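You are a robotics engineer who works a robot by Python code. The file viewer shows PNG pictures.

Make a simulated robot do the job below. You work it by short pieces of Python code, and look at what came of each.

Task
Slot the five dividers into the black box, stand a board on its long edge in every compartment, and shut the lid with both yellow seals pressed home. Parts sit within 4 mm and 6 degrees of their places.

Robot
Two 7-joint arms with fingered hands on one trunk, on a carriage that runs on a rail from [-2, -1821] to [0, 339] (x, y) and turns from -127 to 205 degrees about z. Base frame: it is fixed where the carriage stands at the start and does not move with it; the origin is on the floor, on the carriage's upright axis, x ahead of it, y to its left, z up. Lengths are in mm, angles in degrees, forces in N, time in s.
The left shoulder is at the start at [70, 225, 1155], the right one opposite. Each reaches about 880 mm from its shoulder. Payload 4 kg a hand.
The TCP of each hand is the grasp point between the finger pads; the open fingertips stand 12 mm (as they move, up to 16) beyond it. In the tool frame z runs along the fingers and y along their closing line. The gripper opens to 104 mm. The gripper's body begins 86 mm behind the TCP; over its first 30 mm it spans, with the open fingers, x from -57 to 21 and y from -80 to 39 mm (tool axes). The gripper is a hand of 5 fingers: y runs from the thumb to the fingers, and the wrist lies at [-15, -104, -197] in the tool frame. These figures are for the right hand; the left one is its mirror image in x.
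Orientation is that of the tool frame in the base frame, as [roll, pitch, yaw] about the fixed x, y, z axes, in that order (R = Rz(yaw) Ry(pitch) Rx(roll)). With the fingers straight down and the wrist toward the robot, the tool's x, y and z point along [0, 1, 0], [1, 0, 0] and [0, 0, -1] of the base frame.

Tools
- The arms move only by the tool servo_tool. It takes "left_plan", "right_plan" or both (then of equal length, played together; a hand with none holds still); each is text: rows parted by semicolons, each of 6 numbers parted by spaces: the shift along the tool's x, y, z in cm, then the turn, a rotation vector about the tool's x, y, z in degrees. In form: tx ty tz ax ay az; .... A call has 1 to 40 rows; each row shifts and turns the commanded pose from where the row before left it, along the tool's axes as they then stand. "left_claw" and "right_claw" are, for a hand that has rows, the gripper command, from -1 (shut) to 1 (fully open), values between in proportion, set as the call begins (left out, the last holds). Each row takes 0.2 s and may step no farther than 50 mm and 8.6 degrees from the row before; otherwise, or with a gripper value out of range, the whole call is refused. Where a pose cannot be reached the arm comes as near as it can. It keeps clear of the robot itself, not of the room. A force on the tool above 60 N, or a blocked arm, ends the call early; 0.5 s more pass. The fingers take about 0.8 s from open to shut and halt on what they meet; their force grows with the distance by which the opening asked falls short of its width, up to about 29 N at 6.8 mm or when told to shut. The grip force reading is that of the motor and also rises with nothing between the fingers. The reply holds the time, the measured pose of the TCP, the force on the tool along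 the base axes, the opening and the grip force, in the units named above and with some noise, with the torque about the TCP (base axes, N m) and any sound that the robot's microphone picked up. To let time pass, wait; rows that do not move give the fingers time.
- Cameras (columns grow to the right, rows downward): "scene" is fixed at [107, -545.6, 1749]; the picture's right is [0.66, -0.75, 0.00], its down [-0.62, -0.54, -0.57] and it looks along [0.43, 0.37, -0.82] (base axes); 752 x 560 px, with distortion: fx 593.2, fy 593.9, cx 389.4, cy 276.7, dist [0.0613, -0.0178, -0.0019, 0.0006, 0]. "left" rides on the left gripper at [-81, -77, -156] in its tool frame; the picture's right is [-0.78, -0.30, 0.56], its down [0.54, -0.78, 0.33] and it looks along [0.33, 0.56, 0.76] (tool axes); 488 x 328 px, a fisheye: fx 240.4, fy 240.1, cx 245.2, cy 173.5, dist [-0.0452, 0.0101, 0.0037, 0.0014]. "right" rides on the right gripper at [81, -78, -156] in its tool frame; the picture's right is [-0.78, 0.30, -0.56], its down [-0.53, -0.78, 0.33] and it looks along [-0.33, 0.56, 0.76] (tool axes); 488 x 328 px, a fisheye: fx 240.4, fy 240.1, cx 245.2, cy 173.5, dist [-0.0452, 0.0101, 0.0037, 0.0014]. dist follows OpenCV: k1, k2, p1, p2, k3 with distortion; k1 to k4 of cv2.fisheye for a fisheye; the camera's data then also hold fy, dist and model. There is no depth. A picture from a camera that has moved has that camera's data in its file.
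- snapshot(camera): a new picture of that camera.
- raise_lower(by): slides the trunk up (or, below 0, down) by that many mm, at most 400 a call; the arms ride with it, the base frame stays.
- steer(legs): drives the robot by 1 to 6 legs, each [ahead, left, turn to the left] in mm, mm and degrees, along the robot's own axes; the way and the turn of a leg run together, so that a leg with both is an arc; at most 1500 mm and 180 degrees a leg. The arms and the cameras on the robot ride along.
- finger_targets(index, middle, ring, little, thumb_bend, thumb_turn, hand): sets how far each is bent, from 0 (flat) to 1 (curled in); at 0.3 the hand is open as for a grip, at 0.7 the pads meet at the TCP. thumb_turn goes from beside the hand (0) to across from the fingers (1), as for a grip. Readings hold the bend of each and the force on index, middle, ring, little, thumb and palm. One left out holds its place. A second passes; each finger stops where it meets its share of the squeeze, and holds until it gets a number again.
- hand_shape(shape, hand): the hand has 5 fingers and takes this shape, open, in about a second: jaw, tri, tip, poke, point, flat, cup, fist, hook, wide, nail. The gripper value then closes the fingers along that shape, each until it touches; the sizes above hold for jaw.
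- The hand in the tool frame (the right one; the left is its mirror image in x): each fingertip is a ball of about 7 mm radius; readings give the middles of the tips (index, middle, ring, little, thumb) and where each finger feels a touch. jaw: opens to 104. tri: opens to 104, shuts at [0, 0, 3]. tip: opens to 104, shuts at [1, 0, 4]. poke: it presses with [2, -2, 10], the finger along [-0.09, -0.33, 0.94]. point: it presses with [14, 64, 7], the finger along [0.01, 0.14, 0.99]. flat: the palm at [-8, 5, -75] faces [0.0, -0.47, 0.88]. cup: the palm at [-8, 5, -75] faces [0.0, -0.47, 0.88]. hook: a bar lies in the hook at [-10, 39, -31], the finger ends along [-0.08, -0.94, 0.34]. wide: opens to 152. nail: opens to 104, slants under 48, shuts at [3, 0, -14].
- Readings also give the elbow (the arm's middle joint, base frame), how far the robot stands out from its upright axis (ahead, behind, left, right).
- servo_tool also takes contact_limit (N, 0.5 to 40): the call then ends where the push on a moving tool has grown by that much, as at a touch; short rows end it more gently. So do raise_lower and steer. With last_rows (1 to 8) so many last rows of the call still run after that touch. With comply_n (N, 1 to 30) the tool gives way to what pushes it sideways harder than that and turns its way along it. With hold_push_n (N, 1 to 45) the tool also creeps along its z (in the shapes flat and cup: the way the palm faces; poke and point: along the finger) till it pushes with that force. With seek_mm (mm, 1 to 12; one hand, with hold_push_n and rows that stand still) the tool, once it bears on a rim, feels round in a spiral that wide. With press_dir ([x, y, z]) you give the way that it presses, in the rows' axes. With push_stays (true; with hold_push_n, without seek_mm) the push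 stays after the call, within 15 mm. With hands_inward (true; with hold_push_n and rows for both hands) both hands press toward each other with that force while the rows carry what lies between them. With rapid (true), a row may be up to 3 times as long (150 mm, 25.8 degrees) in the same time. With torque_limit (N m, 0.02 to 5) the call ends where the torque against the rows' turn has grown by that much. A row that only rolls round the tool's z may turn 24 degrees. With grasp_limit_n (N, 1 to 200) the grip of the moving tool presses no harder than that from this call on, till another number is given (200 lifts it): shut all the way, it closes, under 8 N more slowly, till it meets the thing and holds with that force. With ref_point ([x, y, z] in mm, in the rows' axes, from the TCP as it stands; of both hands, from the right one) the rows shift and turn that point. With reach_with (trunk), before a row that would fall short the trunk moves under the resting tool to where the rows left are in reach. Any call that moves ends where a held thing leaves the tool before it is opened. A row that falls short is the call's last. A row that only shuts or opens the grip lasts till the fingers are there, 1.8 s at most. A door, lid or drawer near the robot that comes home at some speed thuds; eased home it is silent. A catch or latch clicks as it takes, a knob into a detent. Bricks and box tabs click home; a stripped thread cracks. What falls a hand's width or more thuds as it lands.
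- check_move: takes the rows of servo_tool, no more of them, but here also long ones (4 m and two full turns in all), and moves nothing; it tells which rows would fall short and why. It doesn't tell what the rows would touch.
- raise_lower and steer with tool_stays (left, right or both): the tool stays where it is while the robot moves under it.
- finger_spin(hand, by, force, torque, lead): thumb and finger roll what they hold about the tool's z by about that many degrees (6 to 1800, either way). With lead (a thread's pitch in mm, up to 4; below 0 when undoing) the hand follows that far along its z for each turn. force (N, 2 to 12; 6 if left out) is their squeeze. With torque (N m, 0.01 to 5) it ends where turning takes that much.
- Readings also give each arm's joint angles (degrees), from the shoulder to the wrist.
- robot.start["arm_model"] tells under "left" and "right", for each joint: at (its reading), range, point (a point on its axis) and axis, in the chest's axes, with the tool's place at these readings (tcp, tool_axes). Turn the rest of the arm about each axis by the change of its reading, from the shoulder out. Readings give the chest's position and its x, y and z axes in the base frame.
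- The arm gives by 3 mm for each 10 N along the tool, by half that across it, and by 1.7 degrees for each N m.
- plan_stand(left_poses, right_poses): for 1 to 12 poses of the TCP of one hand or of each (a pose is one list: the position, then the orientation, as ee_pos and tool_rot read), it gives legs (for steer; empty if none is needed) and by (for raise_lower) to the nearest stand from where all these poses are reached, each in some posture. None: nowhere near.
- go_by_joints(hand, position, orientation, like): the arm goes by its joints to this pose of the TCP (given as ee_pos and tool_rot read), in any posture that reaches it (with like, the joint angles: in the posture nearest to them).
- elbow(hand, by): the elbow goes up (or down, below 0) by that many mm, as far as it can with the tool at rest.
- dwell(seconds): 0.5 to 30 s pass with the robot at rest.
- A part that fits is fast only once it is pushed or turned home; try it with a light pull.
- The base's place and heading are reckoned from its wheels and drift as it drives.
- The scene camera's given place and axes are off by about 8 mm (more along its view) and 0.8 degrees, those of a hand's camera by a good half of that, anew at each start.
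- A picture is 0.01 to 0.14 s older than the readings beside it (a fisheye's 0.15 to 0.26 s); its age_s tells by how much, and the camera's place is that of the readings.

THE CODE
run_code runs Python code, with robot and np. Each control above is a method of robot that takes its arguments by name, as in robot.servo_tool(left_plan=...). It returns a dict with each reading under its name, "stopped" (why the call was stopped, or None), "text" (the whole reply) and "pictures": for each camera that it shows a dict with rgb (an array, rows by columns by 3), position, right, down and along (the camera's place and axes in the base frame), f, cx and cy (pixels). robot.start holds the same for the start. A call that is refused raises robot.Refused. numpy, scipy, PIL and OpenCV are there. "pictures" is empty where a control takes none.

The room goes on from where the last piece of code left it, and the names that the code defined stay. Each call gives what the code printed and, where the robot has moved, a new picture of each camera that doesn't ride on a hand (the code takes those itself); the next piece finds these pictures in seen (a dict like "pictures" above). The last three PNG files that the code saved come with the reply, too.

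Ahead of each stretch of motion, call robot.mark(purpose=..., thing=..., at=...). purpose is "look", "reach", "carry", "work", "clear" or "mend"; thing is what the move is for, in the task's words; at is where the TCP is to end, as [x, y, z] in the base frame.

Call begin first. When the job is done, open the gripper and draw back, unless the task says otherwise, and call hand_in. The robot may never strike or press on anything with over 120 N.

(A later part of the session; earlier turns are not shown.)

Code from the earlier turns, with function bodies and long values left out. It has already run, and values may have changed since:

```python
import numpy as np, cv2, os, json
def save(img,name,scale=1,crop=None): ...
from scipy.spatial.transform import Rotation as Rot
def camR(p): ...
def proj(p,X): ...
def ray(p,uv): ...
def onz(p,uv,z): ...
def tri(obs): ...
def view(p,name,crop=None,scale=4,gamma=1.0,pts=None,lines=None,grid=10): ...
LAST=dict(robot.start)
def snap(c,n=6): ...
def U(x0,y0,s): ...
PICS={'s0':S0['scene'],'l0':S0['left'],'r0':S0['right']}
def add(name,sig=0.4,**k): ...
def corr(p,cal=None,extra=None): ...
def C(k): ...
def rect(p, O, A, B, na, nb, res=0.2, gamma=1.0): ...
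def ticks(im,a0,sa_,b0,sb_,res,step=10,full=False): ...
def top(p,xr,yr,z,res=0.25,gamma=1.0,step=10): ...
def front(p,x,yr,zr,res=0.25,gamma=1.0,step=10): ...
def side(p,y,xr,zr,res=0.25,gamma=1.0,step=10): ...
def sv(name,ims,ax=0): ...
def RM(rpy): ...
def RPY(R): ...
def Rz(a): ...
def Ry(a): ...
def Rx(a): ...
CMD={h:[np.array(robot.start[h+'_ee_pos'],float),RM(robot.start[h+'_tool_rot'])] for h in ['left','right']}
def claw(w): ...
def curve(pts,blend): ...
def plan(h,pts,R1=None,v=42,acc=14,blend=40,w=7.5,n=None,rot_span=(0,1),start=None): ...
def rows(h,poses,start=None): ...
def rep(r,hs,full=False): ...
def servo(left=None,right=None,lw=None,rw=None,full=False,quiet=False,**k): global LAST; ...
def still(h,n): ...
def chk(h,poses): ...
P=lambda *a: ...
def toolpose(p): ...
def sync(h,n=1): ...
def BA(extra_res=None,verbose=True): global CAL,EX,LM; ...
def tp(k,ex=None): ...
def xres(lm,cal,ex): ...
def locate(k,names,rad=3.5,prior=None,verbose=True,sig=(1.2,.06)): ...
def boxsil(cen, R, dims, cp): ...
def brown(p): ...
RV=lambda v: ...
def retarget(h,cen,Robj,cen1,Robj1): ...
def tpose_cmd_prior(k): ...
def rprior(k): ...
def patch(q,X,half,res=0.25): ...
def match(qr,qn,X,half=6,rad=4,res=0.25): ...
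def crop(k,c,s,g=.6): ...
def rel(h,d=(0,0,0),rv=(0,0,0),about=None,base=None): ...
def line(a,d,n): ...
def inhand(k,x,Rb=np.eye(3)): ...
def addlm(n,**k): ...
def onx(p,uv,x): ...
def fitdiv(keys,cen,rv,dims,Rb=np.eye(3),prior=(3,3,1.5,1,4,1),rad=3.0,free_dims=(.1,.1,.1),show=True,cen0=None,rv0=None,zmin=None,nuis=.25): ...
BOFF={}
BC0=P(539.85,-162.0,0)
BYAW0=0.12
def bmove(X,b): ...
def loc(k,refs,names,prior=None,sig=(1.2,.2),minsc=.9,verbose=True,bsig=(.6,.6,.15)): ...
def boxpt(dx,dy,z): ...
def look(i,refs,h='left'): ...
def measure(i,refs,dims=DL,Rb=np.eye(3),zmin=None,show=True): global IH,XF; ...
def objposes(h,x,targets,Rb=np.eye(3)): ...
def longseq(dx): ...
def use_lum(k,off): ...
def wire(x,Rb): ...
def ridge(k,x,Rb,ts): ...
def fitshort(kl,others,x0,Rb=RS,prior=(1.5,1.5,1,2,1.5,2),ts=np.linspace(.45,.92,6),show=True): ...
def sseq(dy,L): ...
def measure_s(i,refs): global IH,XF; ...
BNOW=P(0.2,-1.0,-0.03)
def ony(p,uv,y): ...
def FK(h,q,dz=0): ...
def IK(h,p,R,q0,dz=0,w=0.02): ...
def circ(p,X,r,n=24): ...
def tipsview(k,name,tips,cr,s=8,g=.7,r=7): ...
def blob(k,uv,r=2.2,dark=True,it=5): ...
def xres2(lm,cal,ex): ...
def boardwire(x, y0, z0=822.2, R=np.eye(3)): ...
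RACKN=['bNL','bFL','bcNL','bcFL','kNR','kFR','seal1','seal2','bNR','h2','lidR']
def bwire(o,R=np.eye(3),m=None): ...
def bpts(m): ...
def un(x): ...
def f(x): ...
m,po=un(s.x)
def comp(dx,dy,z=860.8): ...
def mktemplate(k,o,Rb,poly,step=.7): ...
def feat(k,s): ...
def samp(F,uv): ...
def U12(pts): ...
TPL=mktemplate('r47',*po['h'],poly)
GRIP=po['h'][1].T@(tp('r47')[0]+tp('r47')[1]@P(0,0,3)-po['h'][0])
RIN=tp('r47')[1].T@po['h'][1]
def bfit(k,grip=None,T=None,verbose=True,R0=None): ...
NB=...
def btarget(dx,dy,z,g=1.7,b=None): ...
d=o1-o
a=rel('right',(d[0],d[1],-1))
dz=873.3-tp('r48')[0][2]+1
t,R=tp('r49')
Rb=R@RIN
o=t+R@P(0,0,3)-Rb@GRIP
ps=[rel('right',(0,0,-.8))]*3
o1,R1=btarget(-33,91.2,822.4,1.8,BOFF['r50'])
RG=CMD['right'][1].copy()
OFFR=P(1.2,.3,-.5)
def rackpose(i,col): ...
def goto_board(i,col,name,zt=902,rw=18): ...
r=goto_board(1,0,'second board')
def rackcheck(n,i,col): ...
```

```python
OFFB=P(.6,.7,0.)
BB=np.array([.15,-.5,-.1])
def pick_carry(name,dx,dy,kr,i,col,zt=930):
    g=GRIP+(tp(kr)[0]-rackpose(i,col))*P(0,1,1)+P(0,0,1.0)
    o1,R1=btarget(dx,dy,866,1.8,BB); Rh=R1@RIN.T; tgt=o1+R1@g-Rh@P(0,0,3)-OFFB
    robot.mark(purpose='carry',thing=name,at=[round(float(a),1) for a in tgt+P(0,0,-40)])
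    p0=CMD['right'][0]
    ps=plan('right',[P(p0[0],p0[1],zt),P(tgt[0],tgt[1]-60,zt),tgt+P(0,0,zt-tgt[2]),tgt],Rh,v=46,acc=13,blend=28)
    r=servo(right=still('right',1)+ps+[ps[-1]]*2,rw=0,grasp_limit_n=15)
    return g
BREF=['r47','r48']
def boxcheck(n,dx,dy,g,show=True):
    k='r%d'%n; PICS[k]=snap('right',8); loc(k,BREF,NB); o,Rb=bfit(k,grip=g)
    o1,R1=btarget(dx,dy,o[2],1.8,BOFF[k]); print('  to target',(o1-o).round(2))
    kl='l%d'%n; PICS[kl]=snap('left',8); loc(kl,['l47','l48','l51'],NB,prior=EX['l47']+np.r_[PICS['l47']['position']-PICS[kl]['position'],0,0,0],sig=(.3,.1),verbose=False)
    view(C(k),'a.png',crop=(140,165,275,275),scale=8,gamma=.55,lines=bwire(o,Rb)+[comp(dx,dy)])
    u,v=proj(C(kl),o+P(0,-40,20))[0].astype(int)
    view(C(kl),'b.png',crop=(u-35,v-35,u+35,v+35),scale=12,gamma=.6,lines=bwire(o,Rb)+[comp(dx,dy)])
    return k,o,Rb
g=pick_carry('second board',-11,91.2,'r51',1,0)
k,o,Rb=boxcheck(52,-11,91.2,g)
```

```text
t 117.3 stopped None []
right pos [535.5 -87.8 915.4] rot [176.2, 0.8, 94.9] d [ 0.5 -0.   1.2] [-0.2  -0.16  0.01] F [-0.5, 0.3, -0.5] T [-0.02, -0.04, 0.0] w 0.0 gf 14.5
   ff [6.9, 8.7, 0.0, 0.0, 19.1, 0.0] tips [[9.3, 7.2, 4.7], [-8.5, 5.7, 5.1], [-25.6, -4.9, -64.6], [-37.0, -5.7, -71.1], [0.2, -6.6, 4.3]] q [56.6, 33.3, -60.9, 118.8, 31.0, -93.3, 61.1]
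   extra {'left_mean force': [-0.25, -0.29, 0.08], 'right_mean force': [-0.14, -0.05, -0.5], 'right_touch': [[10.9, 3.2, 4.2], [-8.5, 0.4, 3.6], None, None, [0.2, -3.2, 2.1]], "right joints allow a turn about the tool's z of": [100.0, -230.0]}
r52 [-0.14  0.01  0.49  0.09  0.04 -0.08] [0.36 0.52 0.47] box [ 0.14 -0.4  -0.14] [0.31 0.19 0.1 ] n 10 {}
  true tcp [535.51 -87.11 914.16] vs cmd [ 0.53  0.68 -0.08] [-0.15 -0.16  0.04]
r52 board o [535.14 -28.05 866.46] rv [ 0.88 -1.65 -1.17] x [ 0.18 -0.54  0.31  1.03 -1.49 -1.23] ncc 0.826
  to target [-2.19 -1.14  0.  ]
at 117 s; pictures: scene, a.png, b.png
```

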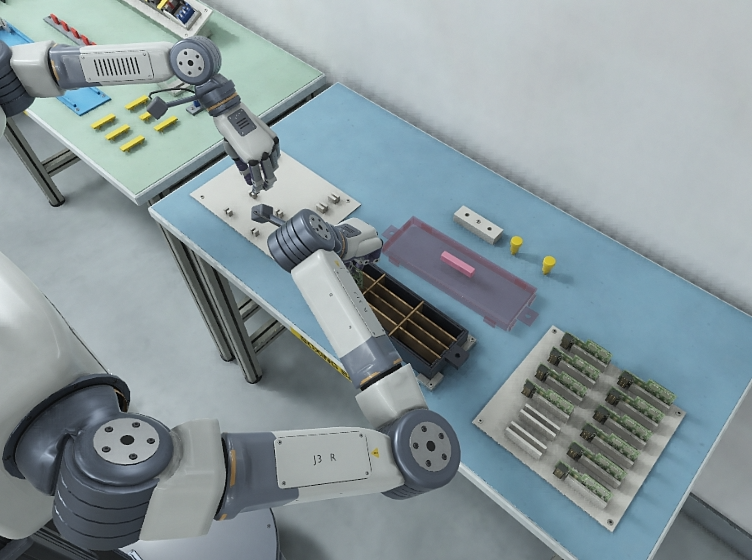

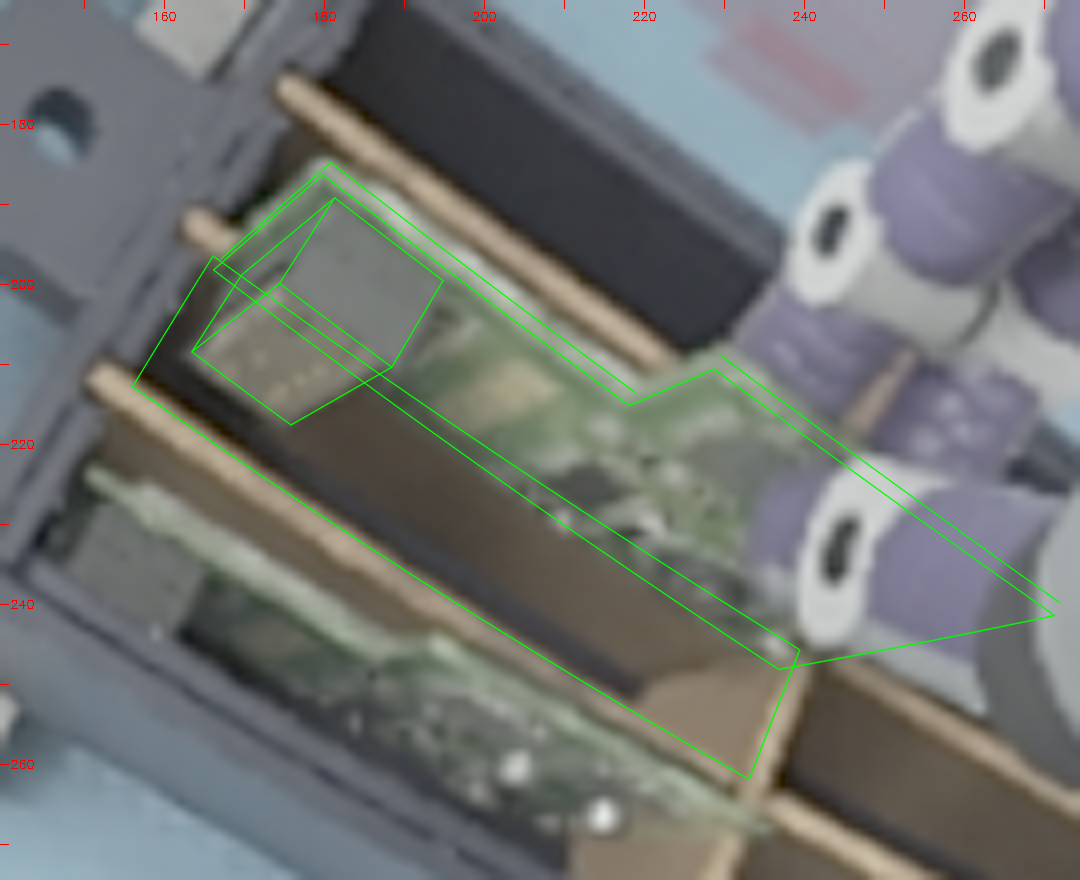

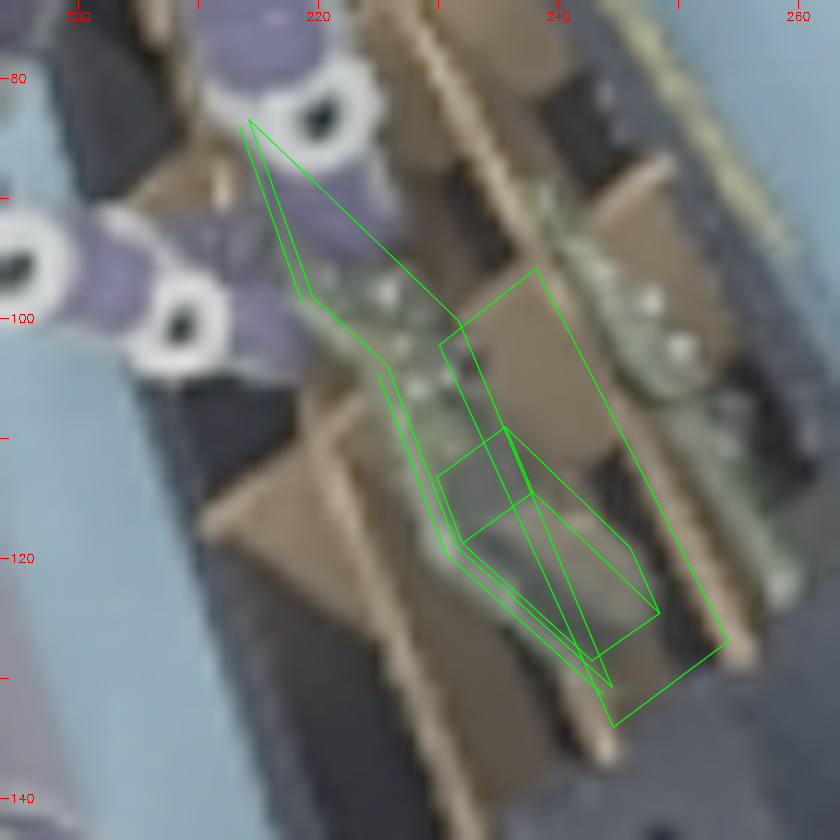

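```python
def insert(k,o,Rb,dx,dy,gap=1.8,zf=872.6):
    o1,R1=btarget(dx,dy,min(o[2]-1,865),gap,BOFF[k]); R1=RV((0,-.4,0))@R1
    t,R=tp(k); Q=R1@Rb.T; t1=o1+Q@(t-o)
    a=(CMD['right'][0]+t1-t,Q@CMD['right'][1]); dz=zf-t1[2]
    ps=[a,(a[0]+P(0,0,-2.5),a[1])]; ps+=line(ps[-1],(0,0,dz+2.5),7)
    r=servo(right=ps,contact_limit=3)
    return r
def release(name,w=5.5,up=20):
    p=CMD['right'][0]; robot.mark(purpose='clear',thing=name,at=[round(float(a),1) for a in p+P(0,0,up)])
    ps=still('right',2)+[rel('right',(0,0,z)) for z in (4,12,up)]
    return servo(right=ps+[ps[-1]],rw=w)
def placedcheck(n,dx,dy):
    k='r%d'%n; PICS[k]=snap('right',8); loc(k,BREF,NB,verbose=False); o1,R1=btarget(dx,dy,823.5,1.8,BOFF[k]); print(BOFF[k].round(2))
    kl='l%d'%n; PICS[kl]=snap('left',8); loc(kl,['l47','l48','l51'],NB,prior=EX['l47']+np.r_[PICS['l47']['position']-PICS[kl]['position'],0,0,0],sig=(.3,.1),verbose=False)
    view(C(k),'a.png',crop=(140,165,275,275),scale=8,gamma=.55,lines=bwire(o1,R1))
    u,v=proj(C(kl),o1+P(0,-40,40))[0].astype(int)
    view(C(kl),'b.png',crop=(u-35,v-35,u+35,v+35),scale=12,gamma=.6,lines=bwire(o1,R1))
r=insert(k,o,Rb,-11,91.2)
if not r['stopped'] and np.linalg.norm(r['right_contact_force'])<2.5:
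    release('second board'); placedcheck(53,-11,91.2)
```

```text
t 119.6 stopped None []
right pos [535.5 -88.7 873.3] rot [177.7, 1.3, 96.1] d [ 0.5 -0.5  0.6] [0.05 0.04 0.04] F [-0.2, -0.6, 1.1] T [0.01, -0.03, 0.01] w 0.0 gf 14.6
   ff [7.0, 10.5, 0.0, 0.1, 27.8, 0.1] tips [[9.3, 7.2, 4.7], [-9.8, 5.2, 3.2], [-25.6, -4.9, -64.6], [-37.0, -5.7, -71.1], [0.2, -6.6, 4.3]] q [53.7, 34.1, -63.7, 116.5, 28.8, -88.6, 60.6]
   extra {'right_touch': [[8.7, 1.9, 4.4], [-8.8, 1.3, 5.4], None, None, [-0.9, -3.6, 2.4]], "right joints allow a turn about the tool's z of": [100.0, -230.0]}
t 122.0 stopped None []
right pos [534.9 -89.  892.9] rot [177.7, 1.3, 96.1] d [-0.1 -0.8  0.2] [0.05 0.04 0.04] F [0.0, 0.2, -0.2] T [0.0, -0.01, -0.01] w 5.0 gf 0.1
   ff [0.0, 0.0, 0.1, 0.1, 0.1, 0.0] tips [[8.7, 9.6, 4.1], [-8.7, 10.5, 3.9], [-25.1, -7.6, -55.8], [-37.7, -8.2, -62.4], [-0.8, -11.1, 3.4]] q [55.3, 33.7, -62.3, 117.1, 30.8, -90.8, 60.1]
   extra {"right joints allow a turn about the tool's z of": [100.0, -230.0]}
[ 0.13 -0.41 -0.11]
at 122 s; pictures: scene, a.png, b.png
```

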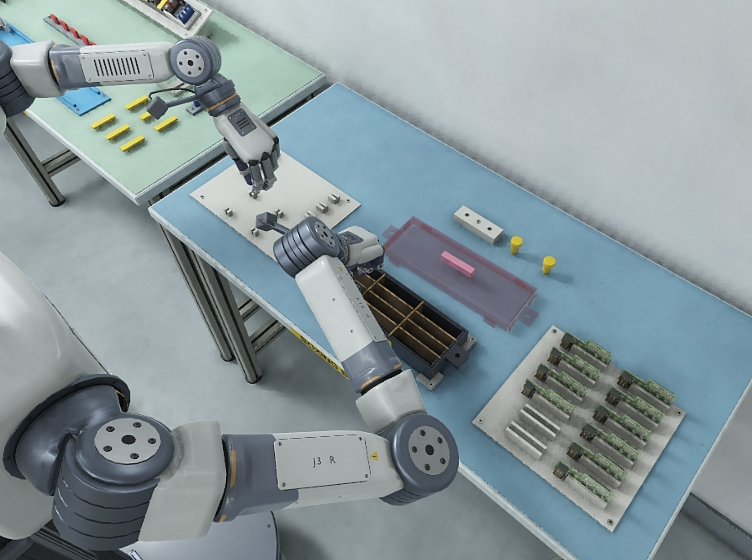

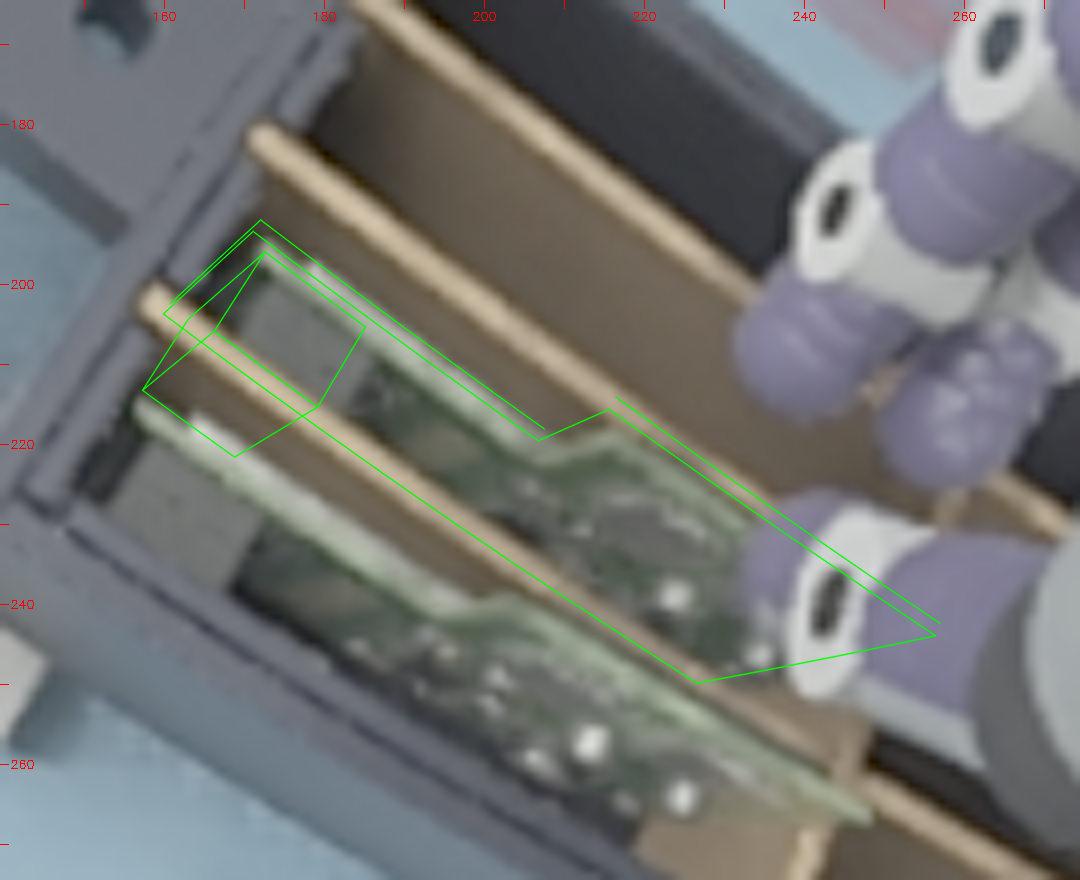

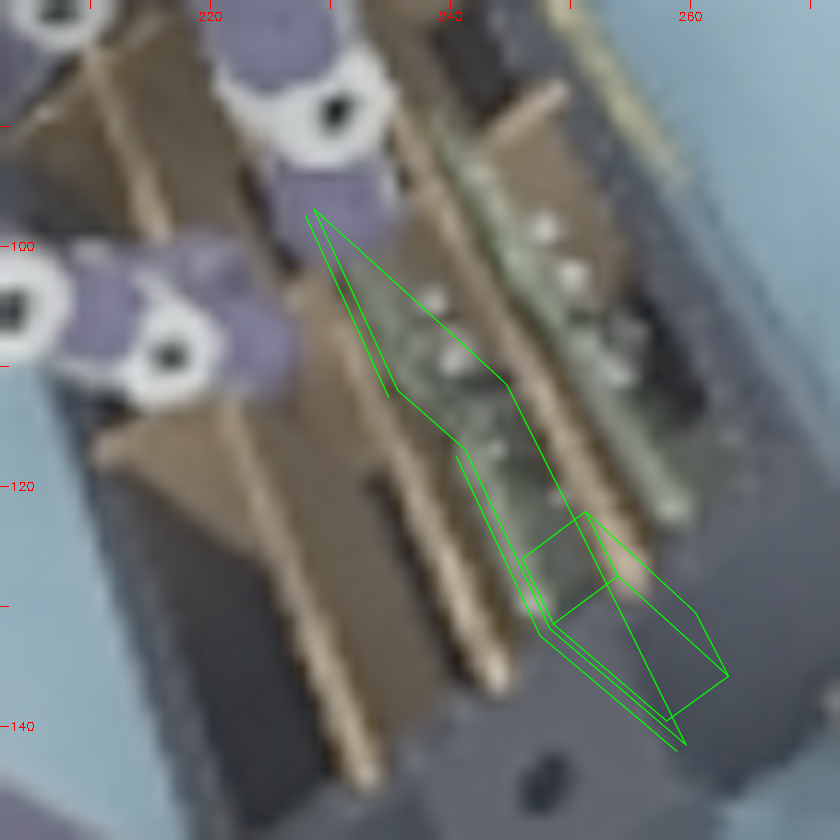

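```python
INH=[np.zeros(3),np.array([1.03,-1.49,-1.23])]
def pick_carry(name,dx,dy,kr,i,col,zt=930):
    g=GRIP+(tp(kr)[0]-rackpose(i,col))*P(0,1,1)+P(0,0,1.0)
    o1,R1=btarget(dx,dy,866,1.8,BB); Rh=RV((0,-.4,0))@RV(np.mean(INH,0)).T@R1@RIN.T; tgt=o1+R1@g-Rh@P(0,0,3)-OFFB
    robot.mark(purpose='carry',thing=name,at=[round(float(a),1) for a in tgt+P(0,0,-40)])
    p0=CMD['right'][0]
    ps=plan('right',[P(p0[0],p0[1],zt),P(tgt[0],tgt[1]-60,zt),tgt+P(0,0,zt-tgt[2]),tgt],Rh,v=46,acc=13,blend=28,rot_span=(.15,.9))
    r=servo(right=still('right',1)+ps+[ps[-1]]*2,rw=0,grasp_limit_n=15)
    return g
def insert(k,o,Rb,dx,dy,gap=1.8,zf=872.6,drift=-.7):
    o1,R1=btarget(dx,dy,min(o[2]-1,865),gap,BOFF[k]); R1=RV((0,-.4,0))@R1
    t,R=tp(k); Q=R1@Rb.T; t1=o1+Q@(t-o)
    INH.append(np.degrees(Rot.from_matrix(Rb@(R@RIN).T).as_rotvec()))
    a=(CMD['right'][0]+t1-t,Q@CMD['right'][1]); dz=zf-t1[2]
    ps=[a,(a[0]+P(0,0,-2.5),a[1])]; ln=line(ps[-1],(0,0,dz+2.5),8)
    ps+=[(p+P(drift*max(0,j-1)/6,0,0),R_) for j,(p,R_) in enumerate(ln)]
    return servo(right=ps,contact_limit=3)
def fetch(n,name,i,col,dx,dy):
    goto_board(i,col,name); kr=rackcheck(n,i,col)
    e=rackpose(i,col)-tp(kr)[0]
    if LAST['stopped'] or np.abs(e).max()>2.2 or max(LAST['right_finger forces'])>1:
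        view(C(kr),'a.png',crop=(145,150,285,275),scale=8,gamma=.7); print('HALT'); return None
    g=pick_carry(name,dx,dy,kr,i,col)
    return boxcheck(n+1,dx,dy,g)
def put(n,name,res,dx,dy):
    r=insert(*res,dx,dy)
    if not r['stopped'] and np.linalg.norm(r['right_contact_force'])<2.5:
        release(name); placedcheck(n,dx,dy)
res=fetch(54,'third board',2,0,11,91.2)
```

```text
t 125.0 stopped None []
right pos [ 585.6 -488.7  870.6] rot [176.0, 0.5, 94.9] d [ 1.2 -0.4 -0.2] [ 0.03  0.13 -0.18] F [-0.9, -0.3, 0.2] T [0.0, 0.0, 0.0] w 16.8 gf 0.0
   ff [0.0, 0.1, 0.0, 0.0, 0.0, 0.0] tips [[9.8, 15.7, 3.6], [-8.4, 15.6, 4.1], [-25.1, -7.6, -55.8], [-36.3, -8.1, -62.6], [-0.3, -17.1, 3.3]] q [43.1, 74.7, -48.2, 88.7, 73.8, -45.0, 7.3]
   extra {"right joints allow a turn about the tool's z of": [190.0, -100.0]}
r54 [ 0.12  0.45  1.29  0.   -0.09 -0.03] [0.56 0.58 0.58] box [ 0.2  -1.   -0.03] [0.6  0.6  0.15] n 5 {}
  true tcp [ 586.24 -488.76  870.95] vs cmd [ 1.83 -0.5   0.15] [ 0.21  0.02 -0.14]
  to grasp [-0.63  0.8  -0.65]
t 129.0 stopped None []
right pos [556.6 -89.3 914.9] rot [176.8, 1.1, 95.3] d [-0.4 -1.4  0.7] [-0.04  0.07 -0.21] F [-0.2, 0.0, -0.3] T [-0.06, -0.02, 0.02] w 0.2 gf 10.3
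   ff [4.0, 5.3, 0.0, 0.0, 10.5, 0.0] tips [[8.8, 7.5, 3.1], [-8.4, 6.9, 3.7], [-25.0, -4.3, -65.7], [-37.0, -5.3, -70.8], [-1.1, -6.9, 3.1]] q [59.2, 33.2, -62.3, 114.3, 33.0, -90.3, 59.5]
   extra {'left_mean force': [-0.29, 0.13, 0.06], 'right_mean force': [0.08, 0.26, -0.38], 'right_touch': [[9.3, 1.9, 4.0], [-8.6, 2.1, 3.2], None, None, [-0.9, -1.8, 3.8]], "right joints allow a turn about the tool's z of": [110.0, -220.0]}
r55 [-0.97  0.59 -0.18  0.08 -0.05 -0.03] [0.41 0.56 0.46] box [ 0.34 -0.6  -0.03] [0.38 0.25 0.13] n 8 {'dcNR': [0.4, -0.3]}
  true tcp [556.87 -89.3  913.88] vs cmd [-0.12 -1.36 -0.33] [-0.01 -0.07 -0.25]
r55 board o [547.55 -34.   865.63] rv [-1.52  1.04  6.35] x [-0.44  0.8  -1.34 -0.98  0.79  5.97] ncc 0.748
  to target [7.33 4.63 0.  ]
at 129 s; pictures: scene, a.png, b.png
```

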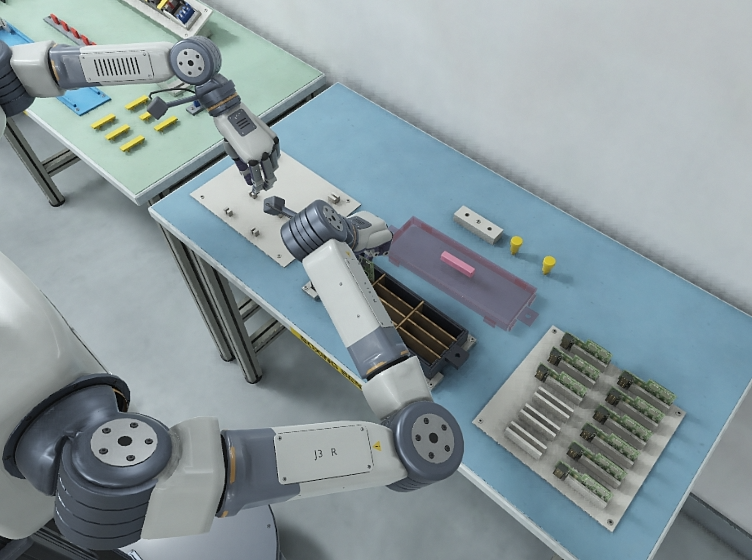

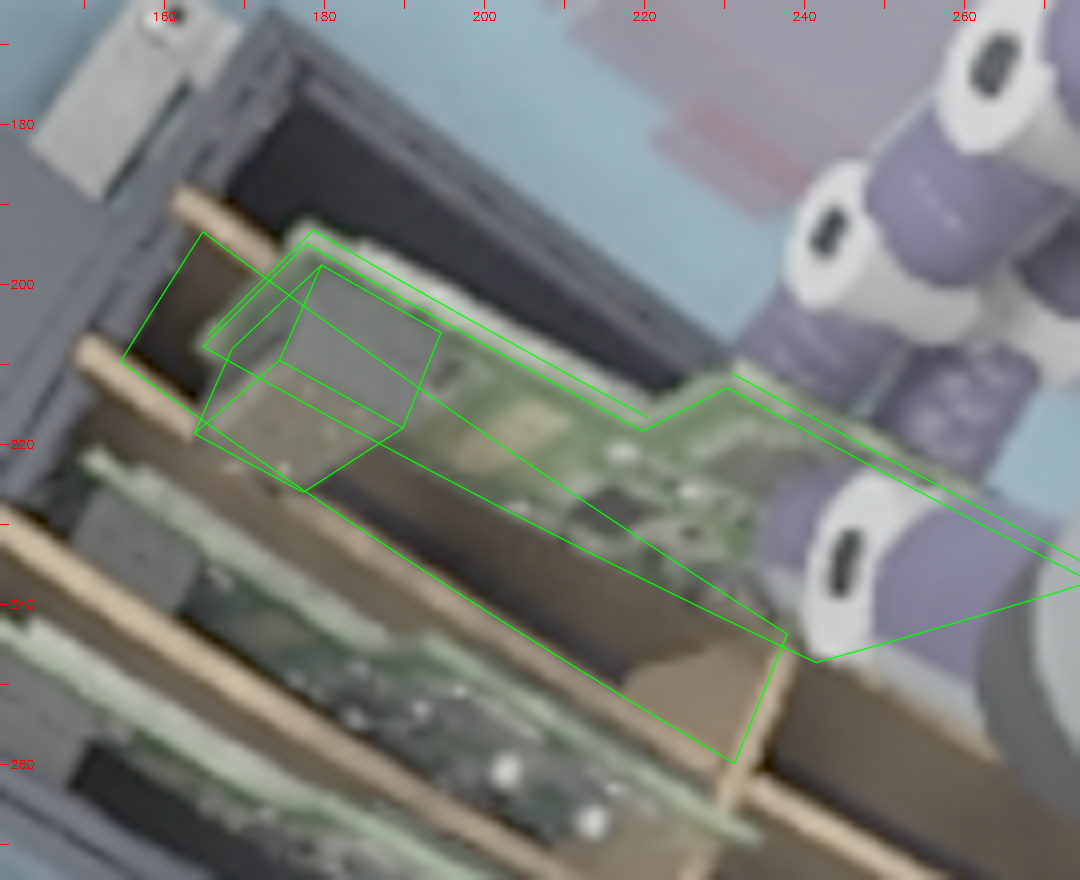

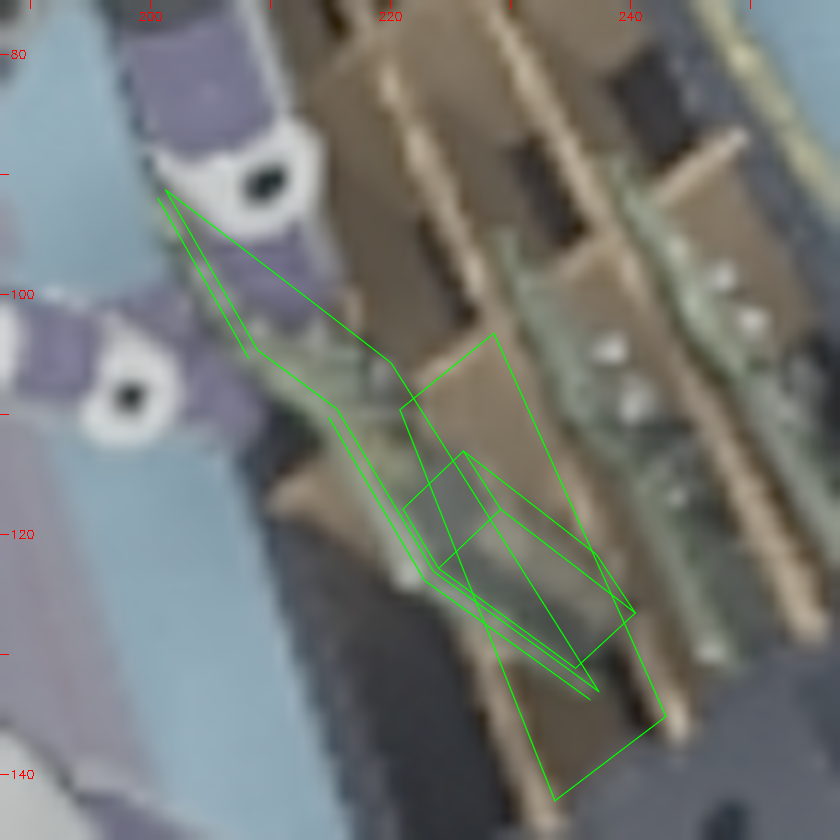

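```python
POSES={'r47':po['h'],'r48':bfit('r48',verbose=False),'r52':(o,Rb)}
def retemplate(k,o,Rb,X):
    uv=proj(C(k),o+X@Rb.T); return dict(k=k,X=X,uv=uv)
# wider template including the outline
poly2=U12([(378,135),(630,290),(850,462),(988,402),(1130,495),(1150,545),(1015,620),(1000,720),(1040,790),(1050,860),(975,850),(690,660),(450,500),(328,570),(168,440),(235,352),(200,305)])
T2=mktemplate('r47',*po['h'],poly2)
TS=[TPL,retemplate('r48',*POSES['r48'],TPL['X']),retemplate('r52',*POSES['r52'],TPL['X']),retemplate('r48',*POSES['r48'],T2['X']),retemplate('r52',*POSES['r52'],T2['X'])]
g=GRIP+(tp('r54')[0]-rackpose(2,0))*P(0,1,1)+P(0,0,1.0); print(g)
t,R=tp('r55')
for T in TS: bfit('r55',grip=g,T=T,R0=RV((0,0,5))@R@RIN)
view(C('r55'),'a.png',crop=(150,175,270,265),scale=12,gamma=.7)
view(C('l55'),'b.png',crop=(190,85,255,150),scale=15,gamma=.7)
```

```text
[  2.8999548  -57.98871466  45.21769524]
r55 board o [547.54 -34.   865.65] rv [-1.51  1.04  6.35] x [-0.44  0.8  -1.35 -1.    0.75  0.97] ncc 0.748
r55 board o [547.41 -33.95 865.57] rv [-1.49  1.37  6.38] x [-0.6   0.78 -1.21 -1.    1.08  1.  ] ncc 0.779
r55 board o [547.04 -33.99 865.93] rv [-1.6   1.55  6.68] x [-0.66  0.68 -1.66 -1.12  1.25  1.29] ncc 0.85
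r55 board o [548.   -34.47 864.63] rv [-1.79  1.4   6.04] x [-0.86  1.1  -0.57 -1.3   1.09  0.66] ncc 0.732
r55 board o [548.13 -34.72 864.28] rv [-2.07  1.35  6.24] x [-1.12  1.14 -0.5  -1.58  1.03  0.86] ncc 0.813
at 129 s; pictures: a.png, b.png
```

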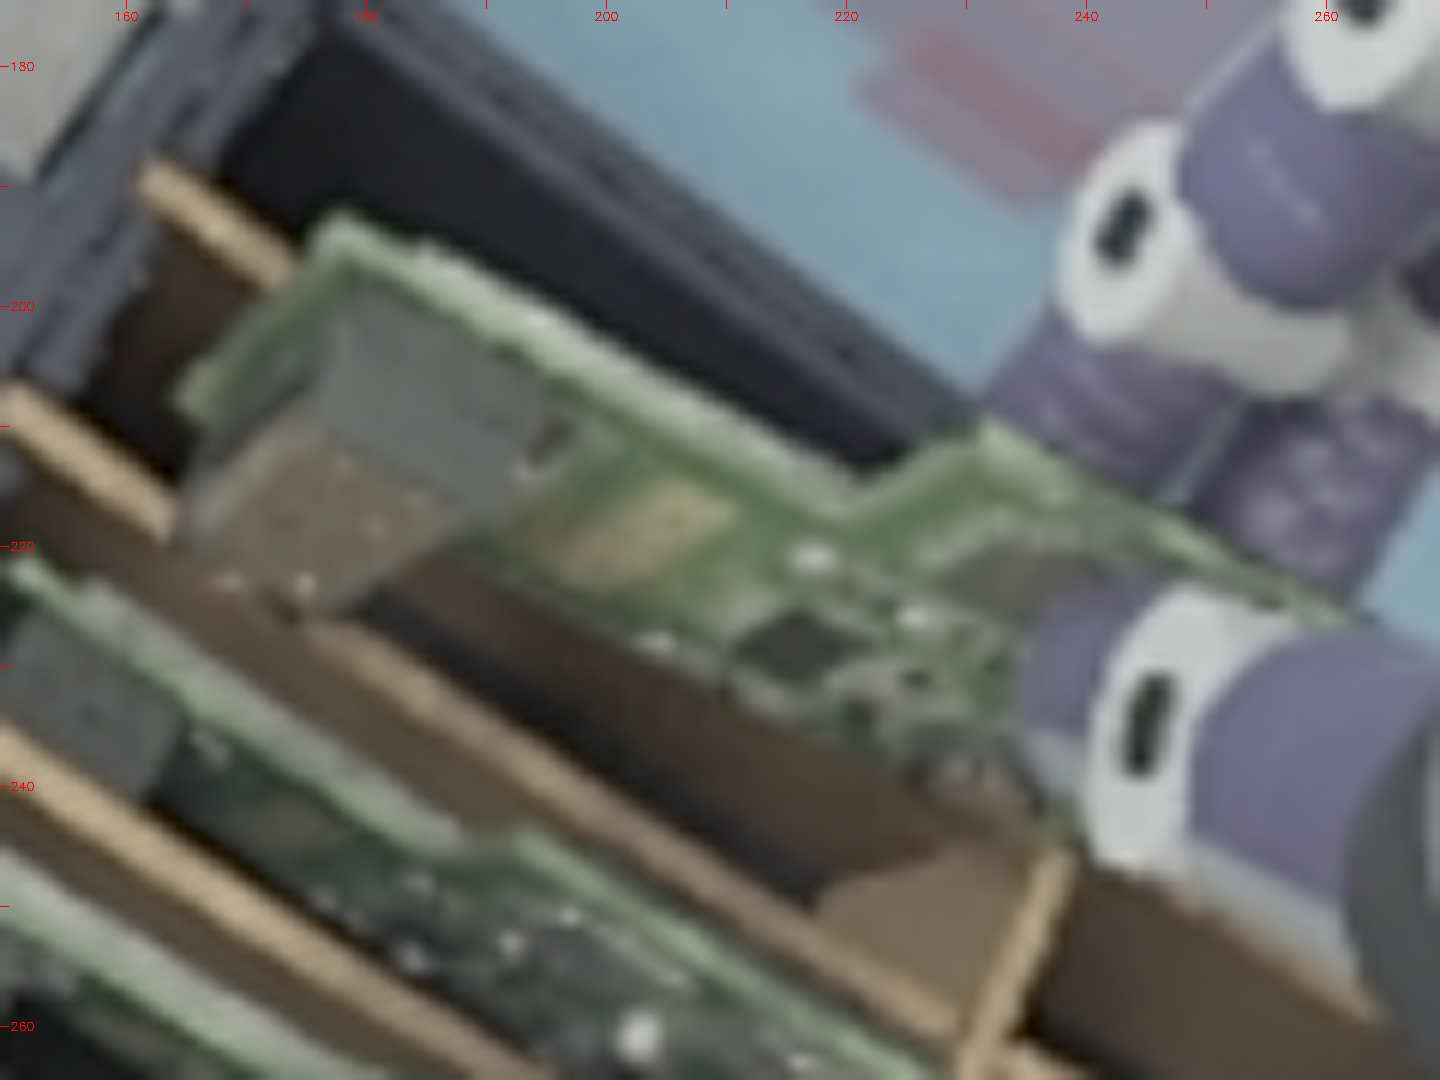

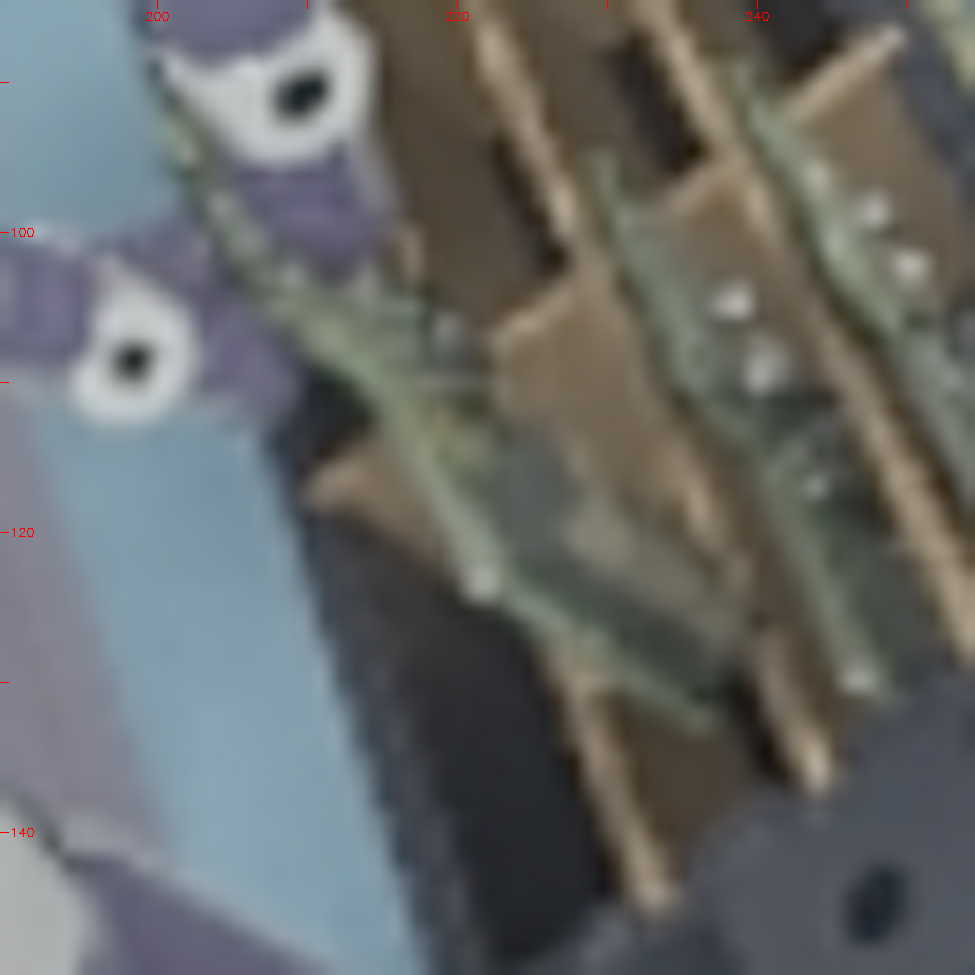

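```python
def bfitm(k,g,R0=None,verbose=True):
    o,Rb=bfit(k,grip=g,T=TS[2],R0=R0,verbose=False); os_=[];rs=[]
    for T in TS[1:]:
        a,b=bfit(k,grip=g,T=T,R0=Rb,verbose=False); os_.append(a); rs.append(Rot.from_matrix(b).as_rotvec())
    o=np.mean(os_,0); rv=np.mean(rs,0)
    if verbose: print(k,'board',o.round(2),np.degrees(rv).round(2),'spread',np.ptp(os_,axis=0).round(1),np.degrees(np.ptp(rs,axis=0)).round(1))
    return o,Rot.from_rotvec(rv).as_matrix()
def boxcheck(n,dx,dy,g,R0=None):
    k='r%d'%n; PICS[k]=snap('right',8); loc(k,BREF,NB); o,Rb=bfitm(k,g,R0)
    o1,R1=btarget(dx,dy,o[2],1.8,BOFF[k]); print('  to target',(o1-o).round(2))
    kl='l%d'%n; PICS[kl]=snap('left',8); loc(kl,['l47','l48','l51'],NB,prior=EX['l47']+np.r_[PICS['l47']['position']-PICS[kl]['position'],0,0,0],sig=(.3,.1),verbose=False)
    view(C(k),'a.png',crop=(140,165,275,275),scale=8,gamma=.55,lines=bwire(o,Rb)+[comp(dx,dy)])
    u,v=proj(C(kl),o+P(0,-40,20))[0].astype(int)
    view(C(kl),'b.png',crop=(u-35,v-35,u+35,v+35),scale=12,gamma=.6,lines=bwire(o,Rb)+[comp(dx,dy)])
    return k,o,Rb
def square(k,o,Rb,dx,dy,z=864.5):
    o1,R1=btarget(dx,dy,z,1.8,BOFF[k]); R1=RV((0,-.4,0))@R1
    tg=retarget('right',o,Rb,o1,R1); t,R=tp(k); Q=R1@Rb.T; t1=o1+Q@(t-o)
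    ps=plan('right',[CMD['right'][0]+t1-t],Q@CMD['right'][1],n=2)
    servo(right=ps+[ps[-1]]*2); return R1
o,Rb=bfitm('r55',g)
R1=square('r55',o,Rb,11,91.2)
res=boxcheck(56,11,91.2,g,R1)
```

```text
r55 board [547.65 -34.29 865.09] [-1.75  1.42  6.33] spread [1.1 0.8 1.6] [0.6 0.2 0.6]
t 129.9 stopped None []
right pos [556.7 -85.8 913.6] rot [174.6, -0.6, 89.1] d [ 0.1 -0.7  1.5] [-0.02 -0.24 -0.17] F [0.2, 0.1, 0.5] T [0.05, 0.0, -0.03] w 0.2 gf 10.6
   ff [4.0, 5.3, 0.0, 0.0, 10.4, 0.0] tips [[8.8, 7.5, 3.1], [-8.4, 6.9, 3.7], [-25.0, -4.3, -65.7], [-37.0, -5.3, -70.8], [-1.1, -6.9, 3.1]] q [57.8, 31.7, -62.5, 115.3, 27.9, -93.2, 66.3]
   extra {'left_mean force': [0.67, -0.14, -0.35], 'right_mean force': [-0.31, -0.34, 0.17], 'right_touch': [[8.6, 2.3, 2.8], [-8.5, 2.4, 2.9], None, None, [-1.3, -1.7, 3.2]], "right joints allow a turn about the tool's z of": [100.0, -230.0]}
r56 [-0.5   1.1   0.52  0.01  0.02  0.4 ] [0.38 0.49 0.44] box [ 0.27 -0.79 -0.03] [0.37 0.24 0.13] n 9 {'kNLe': [-0.1, 0.5]}
  true tcp [556.78 -85.41 912.26] vs cmd [ 0.18 -0.31  0.2 ] [ 0.04 -0.29  0.16]
r56 board [554.94 -28.33 865.13] [-0.07 -0.52  0.36] spread [1.  0.5 1.1] [0.4 0.6 0.3]
  to target [-0.12 -1.23  0.  ]
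at 130 s; pictures: scene, a.png, b.png
```

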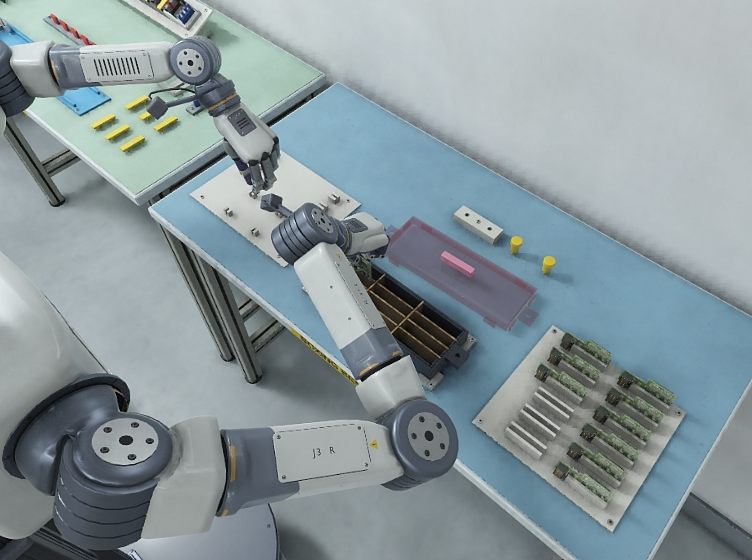

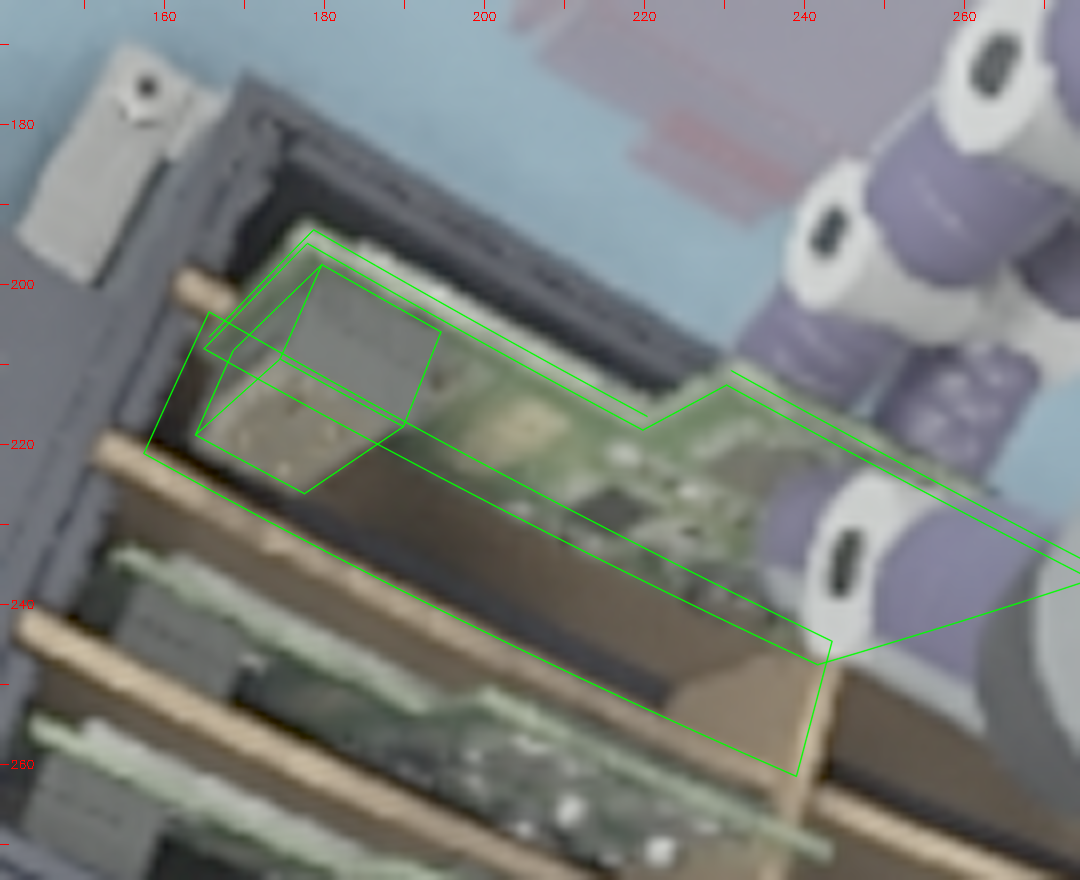

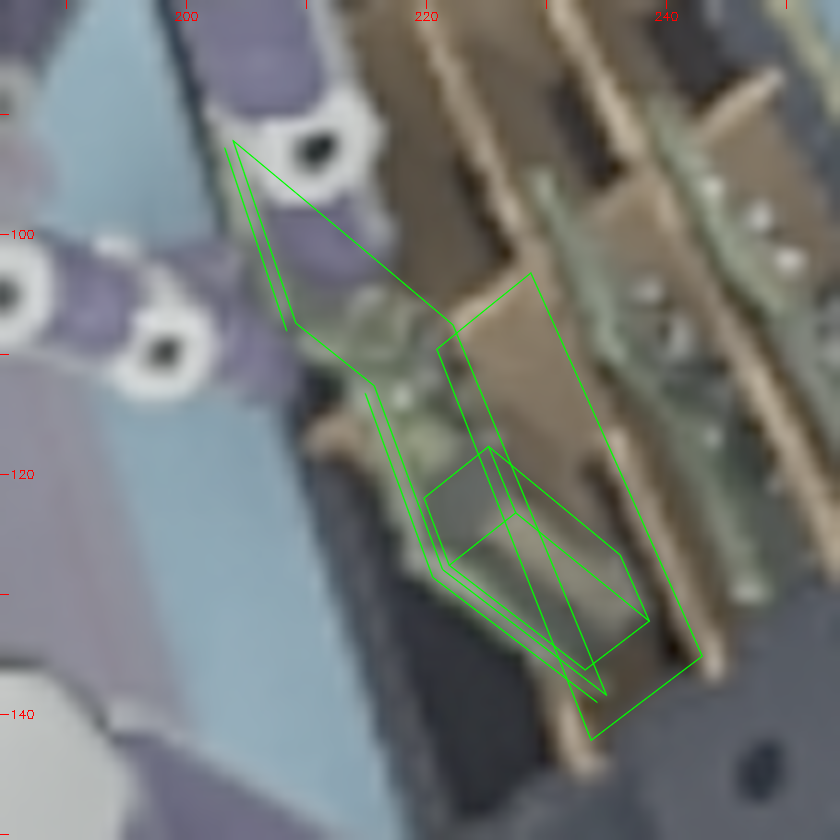

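```python
k,o,Rb=res
put(57,'third board',(k,o+P(0,.3,0),Rb),11,91.2)
```

```text
t 132.5 stopped None []
right pos [557.4 -87.6 873.4] rot [174.8, -0.9, 89.2] d [ 1.8 -0.9  1. ] [ 0.21 -0.17  0.21] F [0.0, 0.4, -0.5] T [-0.01, 0.01, 0.03] w 0.9 gf 9.8
   ff [3.8, 5.4, 0.1, 0.0, 10.6, 0.0] tips [[8.3, 7.5, 4.7], [-9.6, 6.8, 2.8], [-25.0, -4.3, -65.7], [-37.0, -5.3, -70.8], [-1.1, -6.9, 3.1]] q [53.7, 32.4, -64.2, 113.5, 24.2, -88.6, 66.9]
   extra {'right_touch': [[7.1, 1.2, 3.4], [-8.9, 2.0, 2.8], None, None, [-1.5, -2.8, 2.9]], "right joints allow a turn about the tool's z of": [100.0, -230.0]}
t 134.1 stopped None []
right pos [556.3 -88.  893.6] rot [174.9, -1.0, 89.1] d [ 0.7 -1.3  1.2] [ 0.31 -0.07  0.11] F [0.2, 0.8, -0.3] T [0.01, 0.0, 0.01] w 5.2 gf 0.1
   ff [0.0, 0.2, 0.1, 0.0, 0.4, 0.0] tips [[8.8, 10.0, 4.1], [-8.9, 8.7, 3.1], [-25.0, -4.3, -65.7], [-37.0, -5.3, -70.8], [-1.0, -11.2, 2.9]] q [56.3, 32.5, -63.7, 114.6, 26.7, -90.6, 67.0]
   extra {"right joints allow a turn about the tool's z of": [100.0, -230.0]}
[ 0.51 -0.54 -0.05]
at 134 s; pictures: scene, a.png, b.png
```

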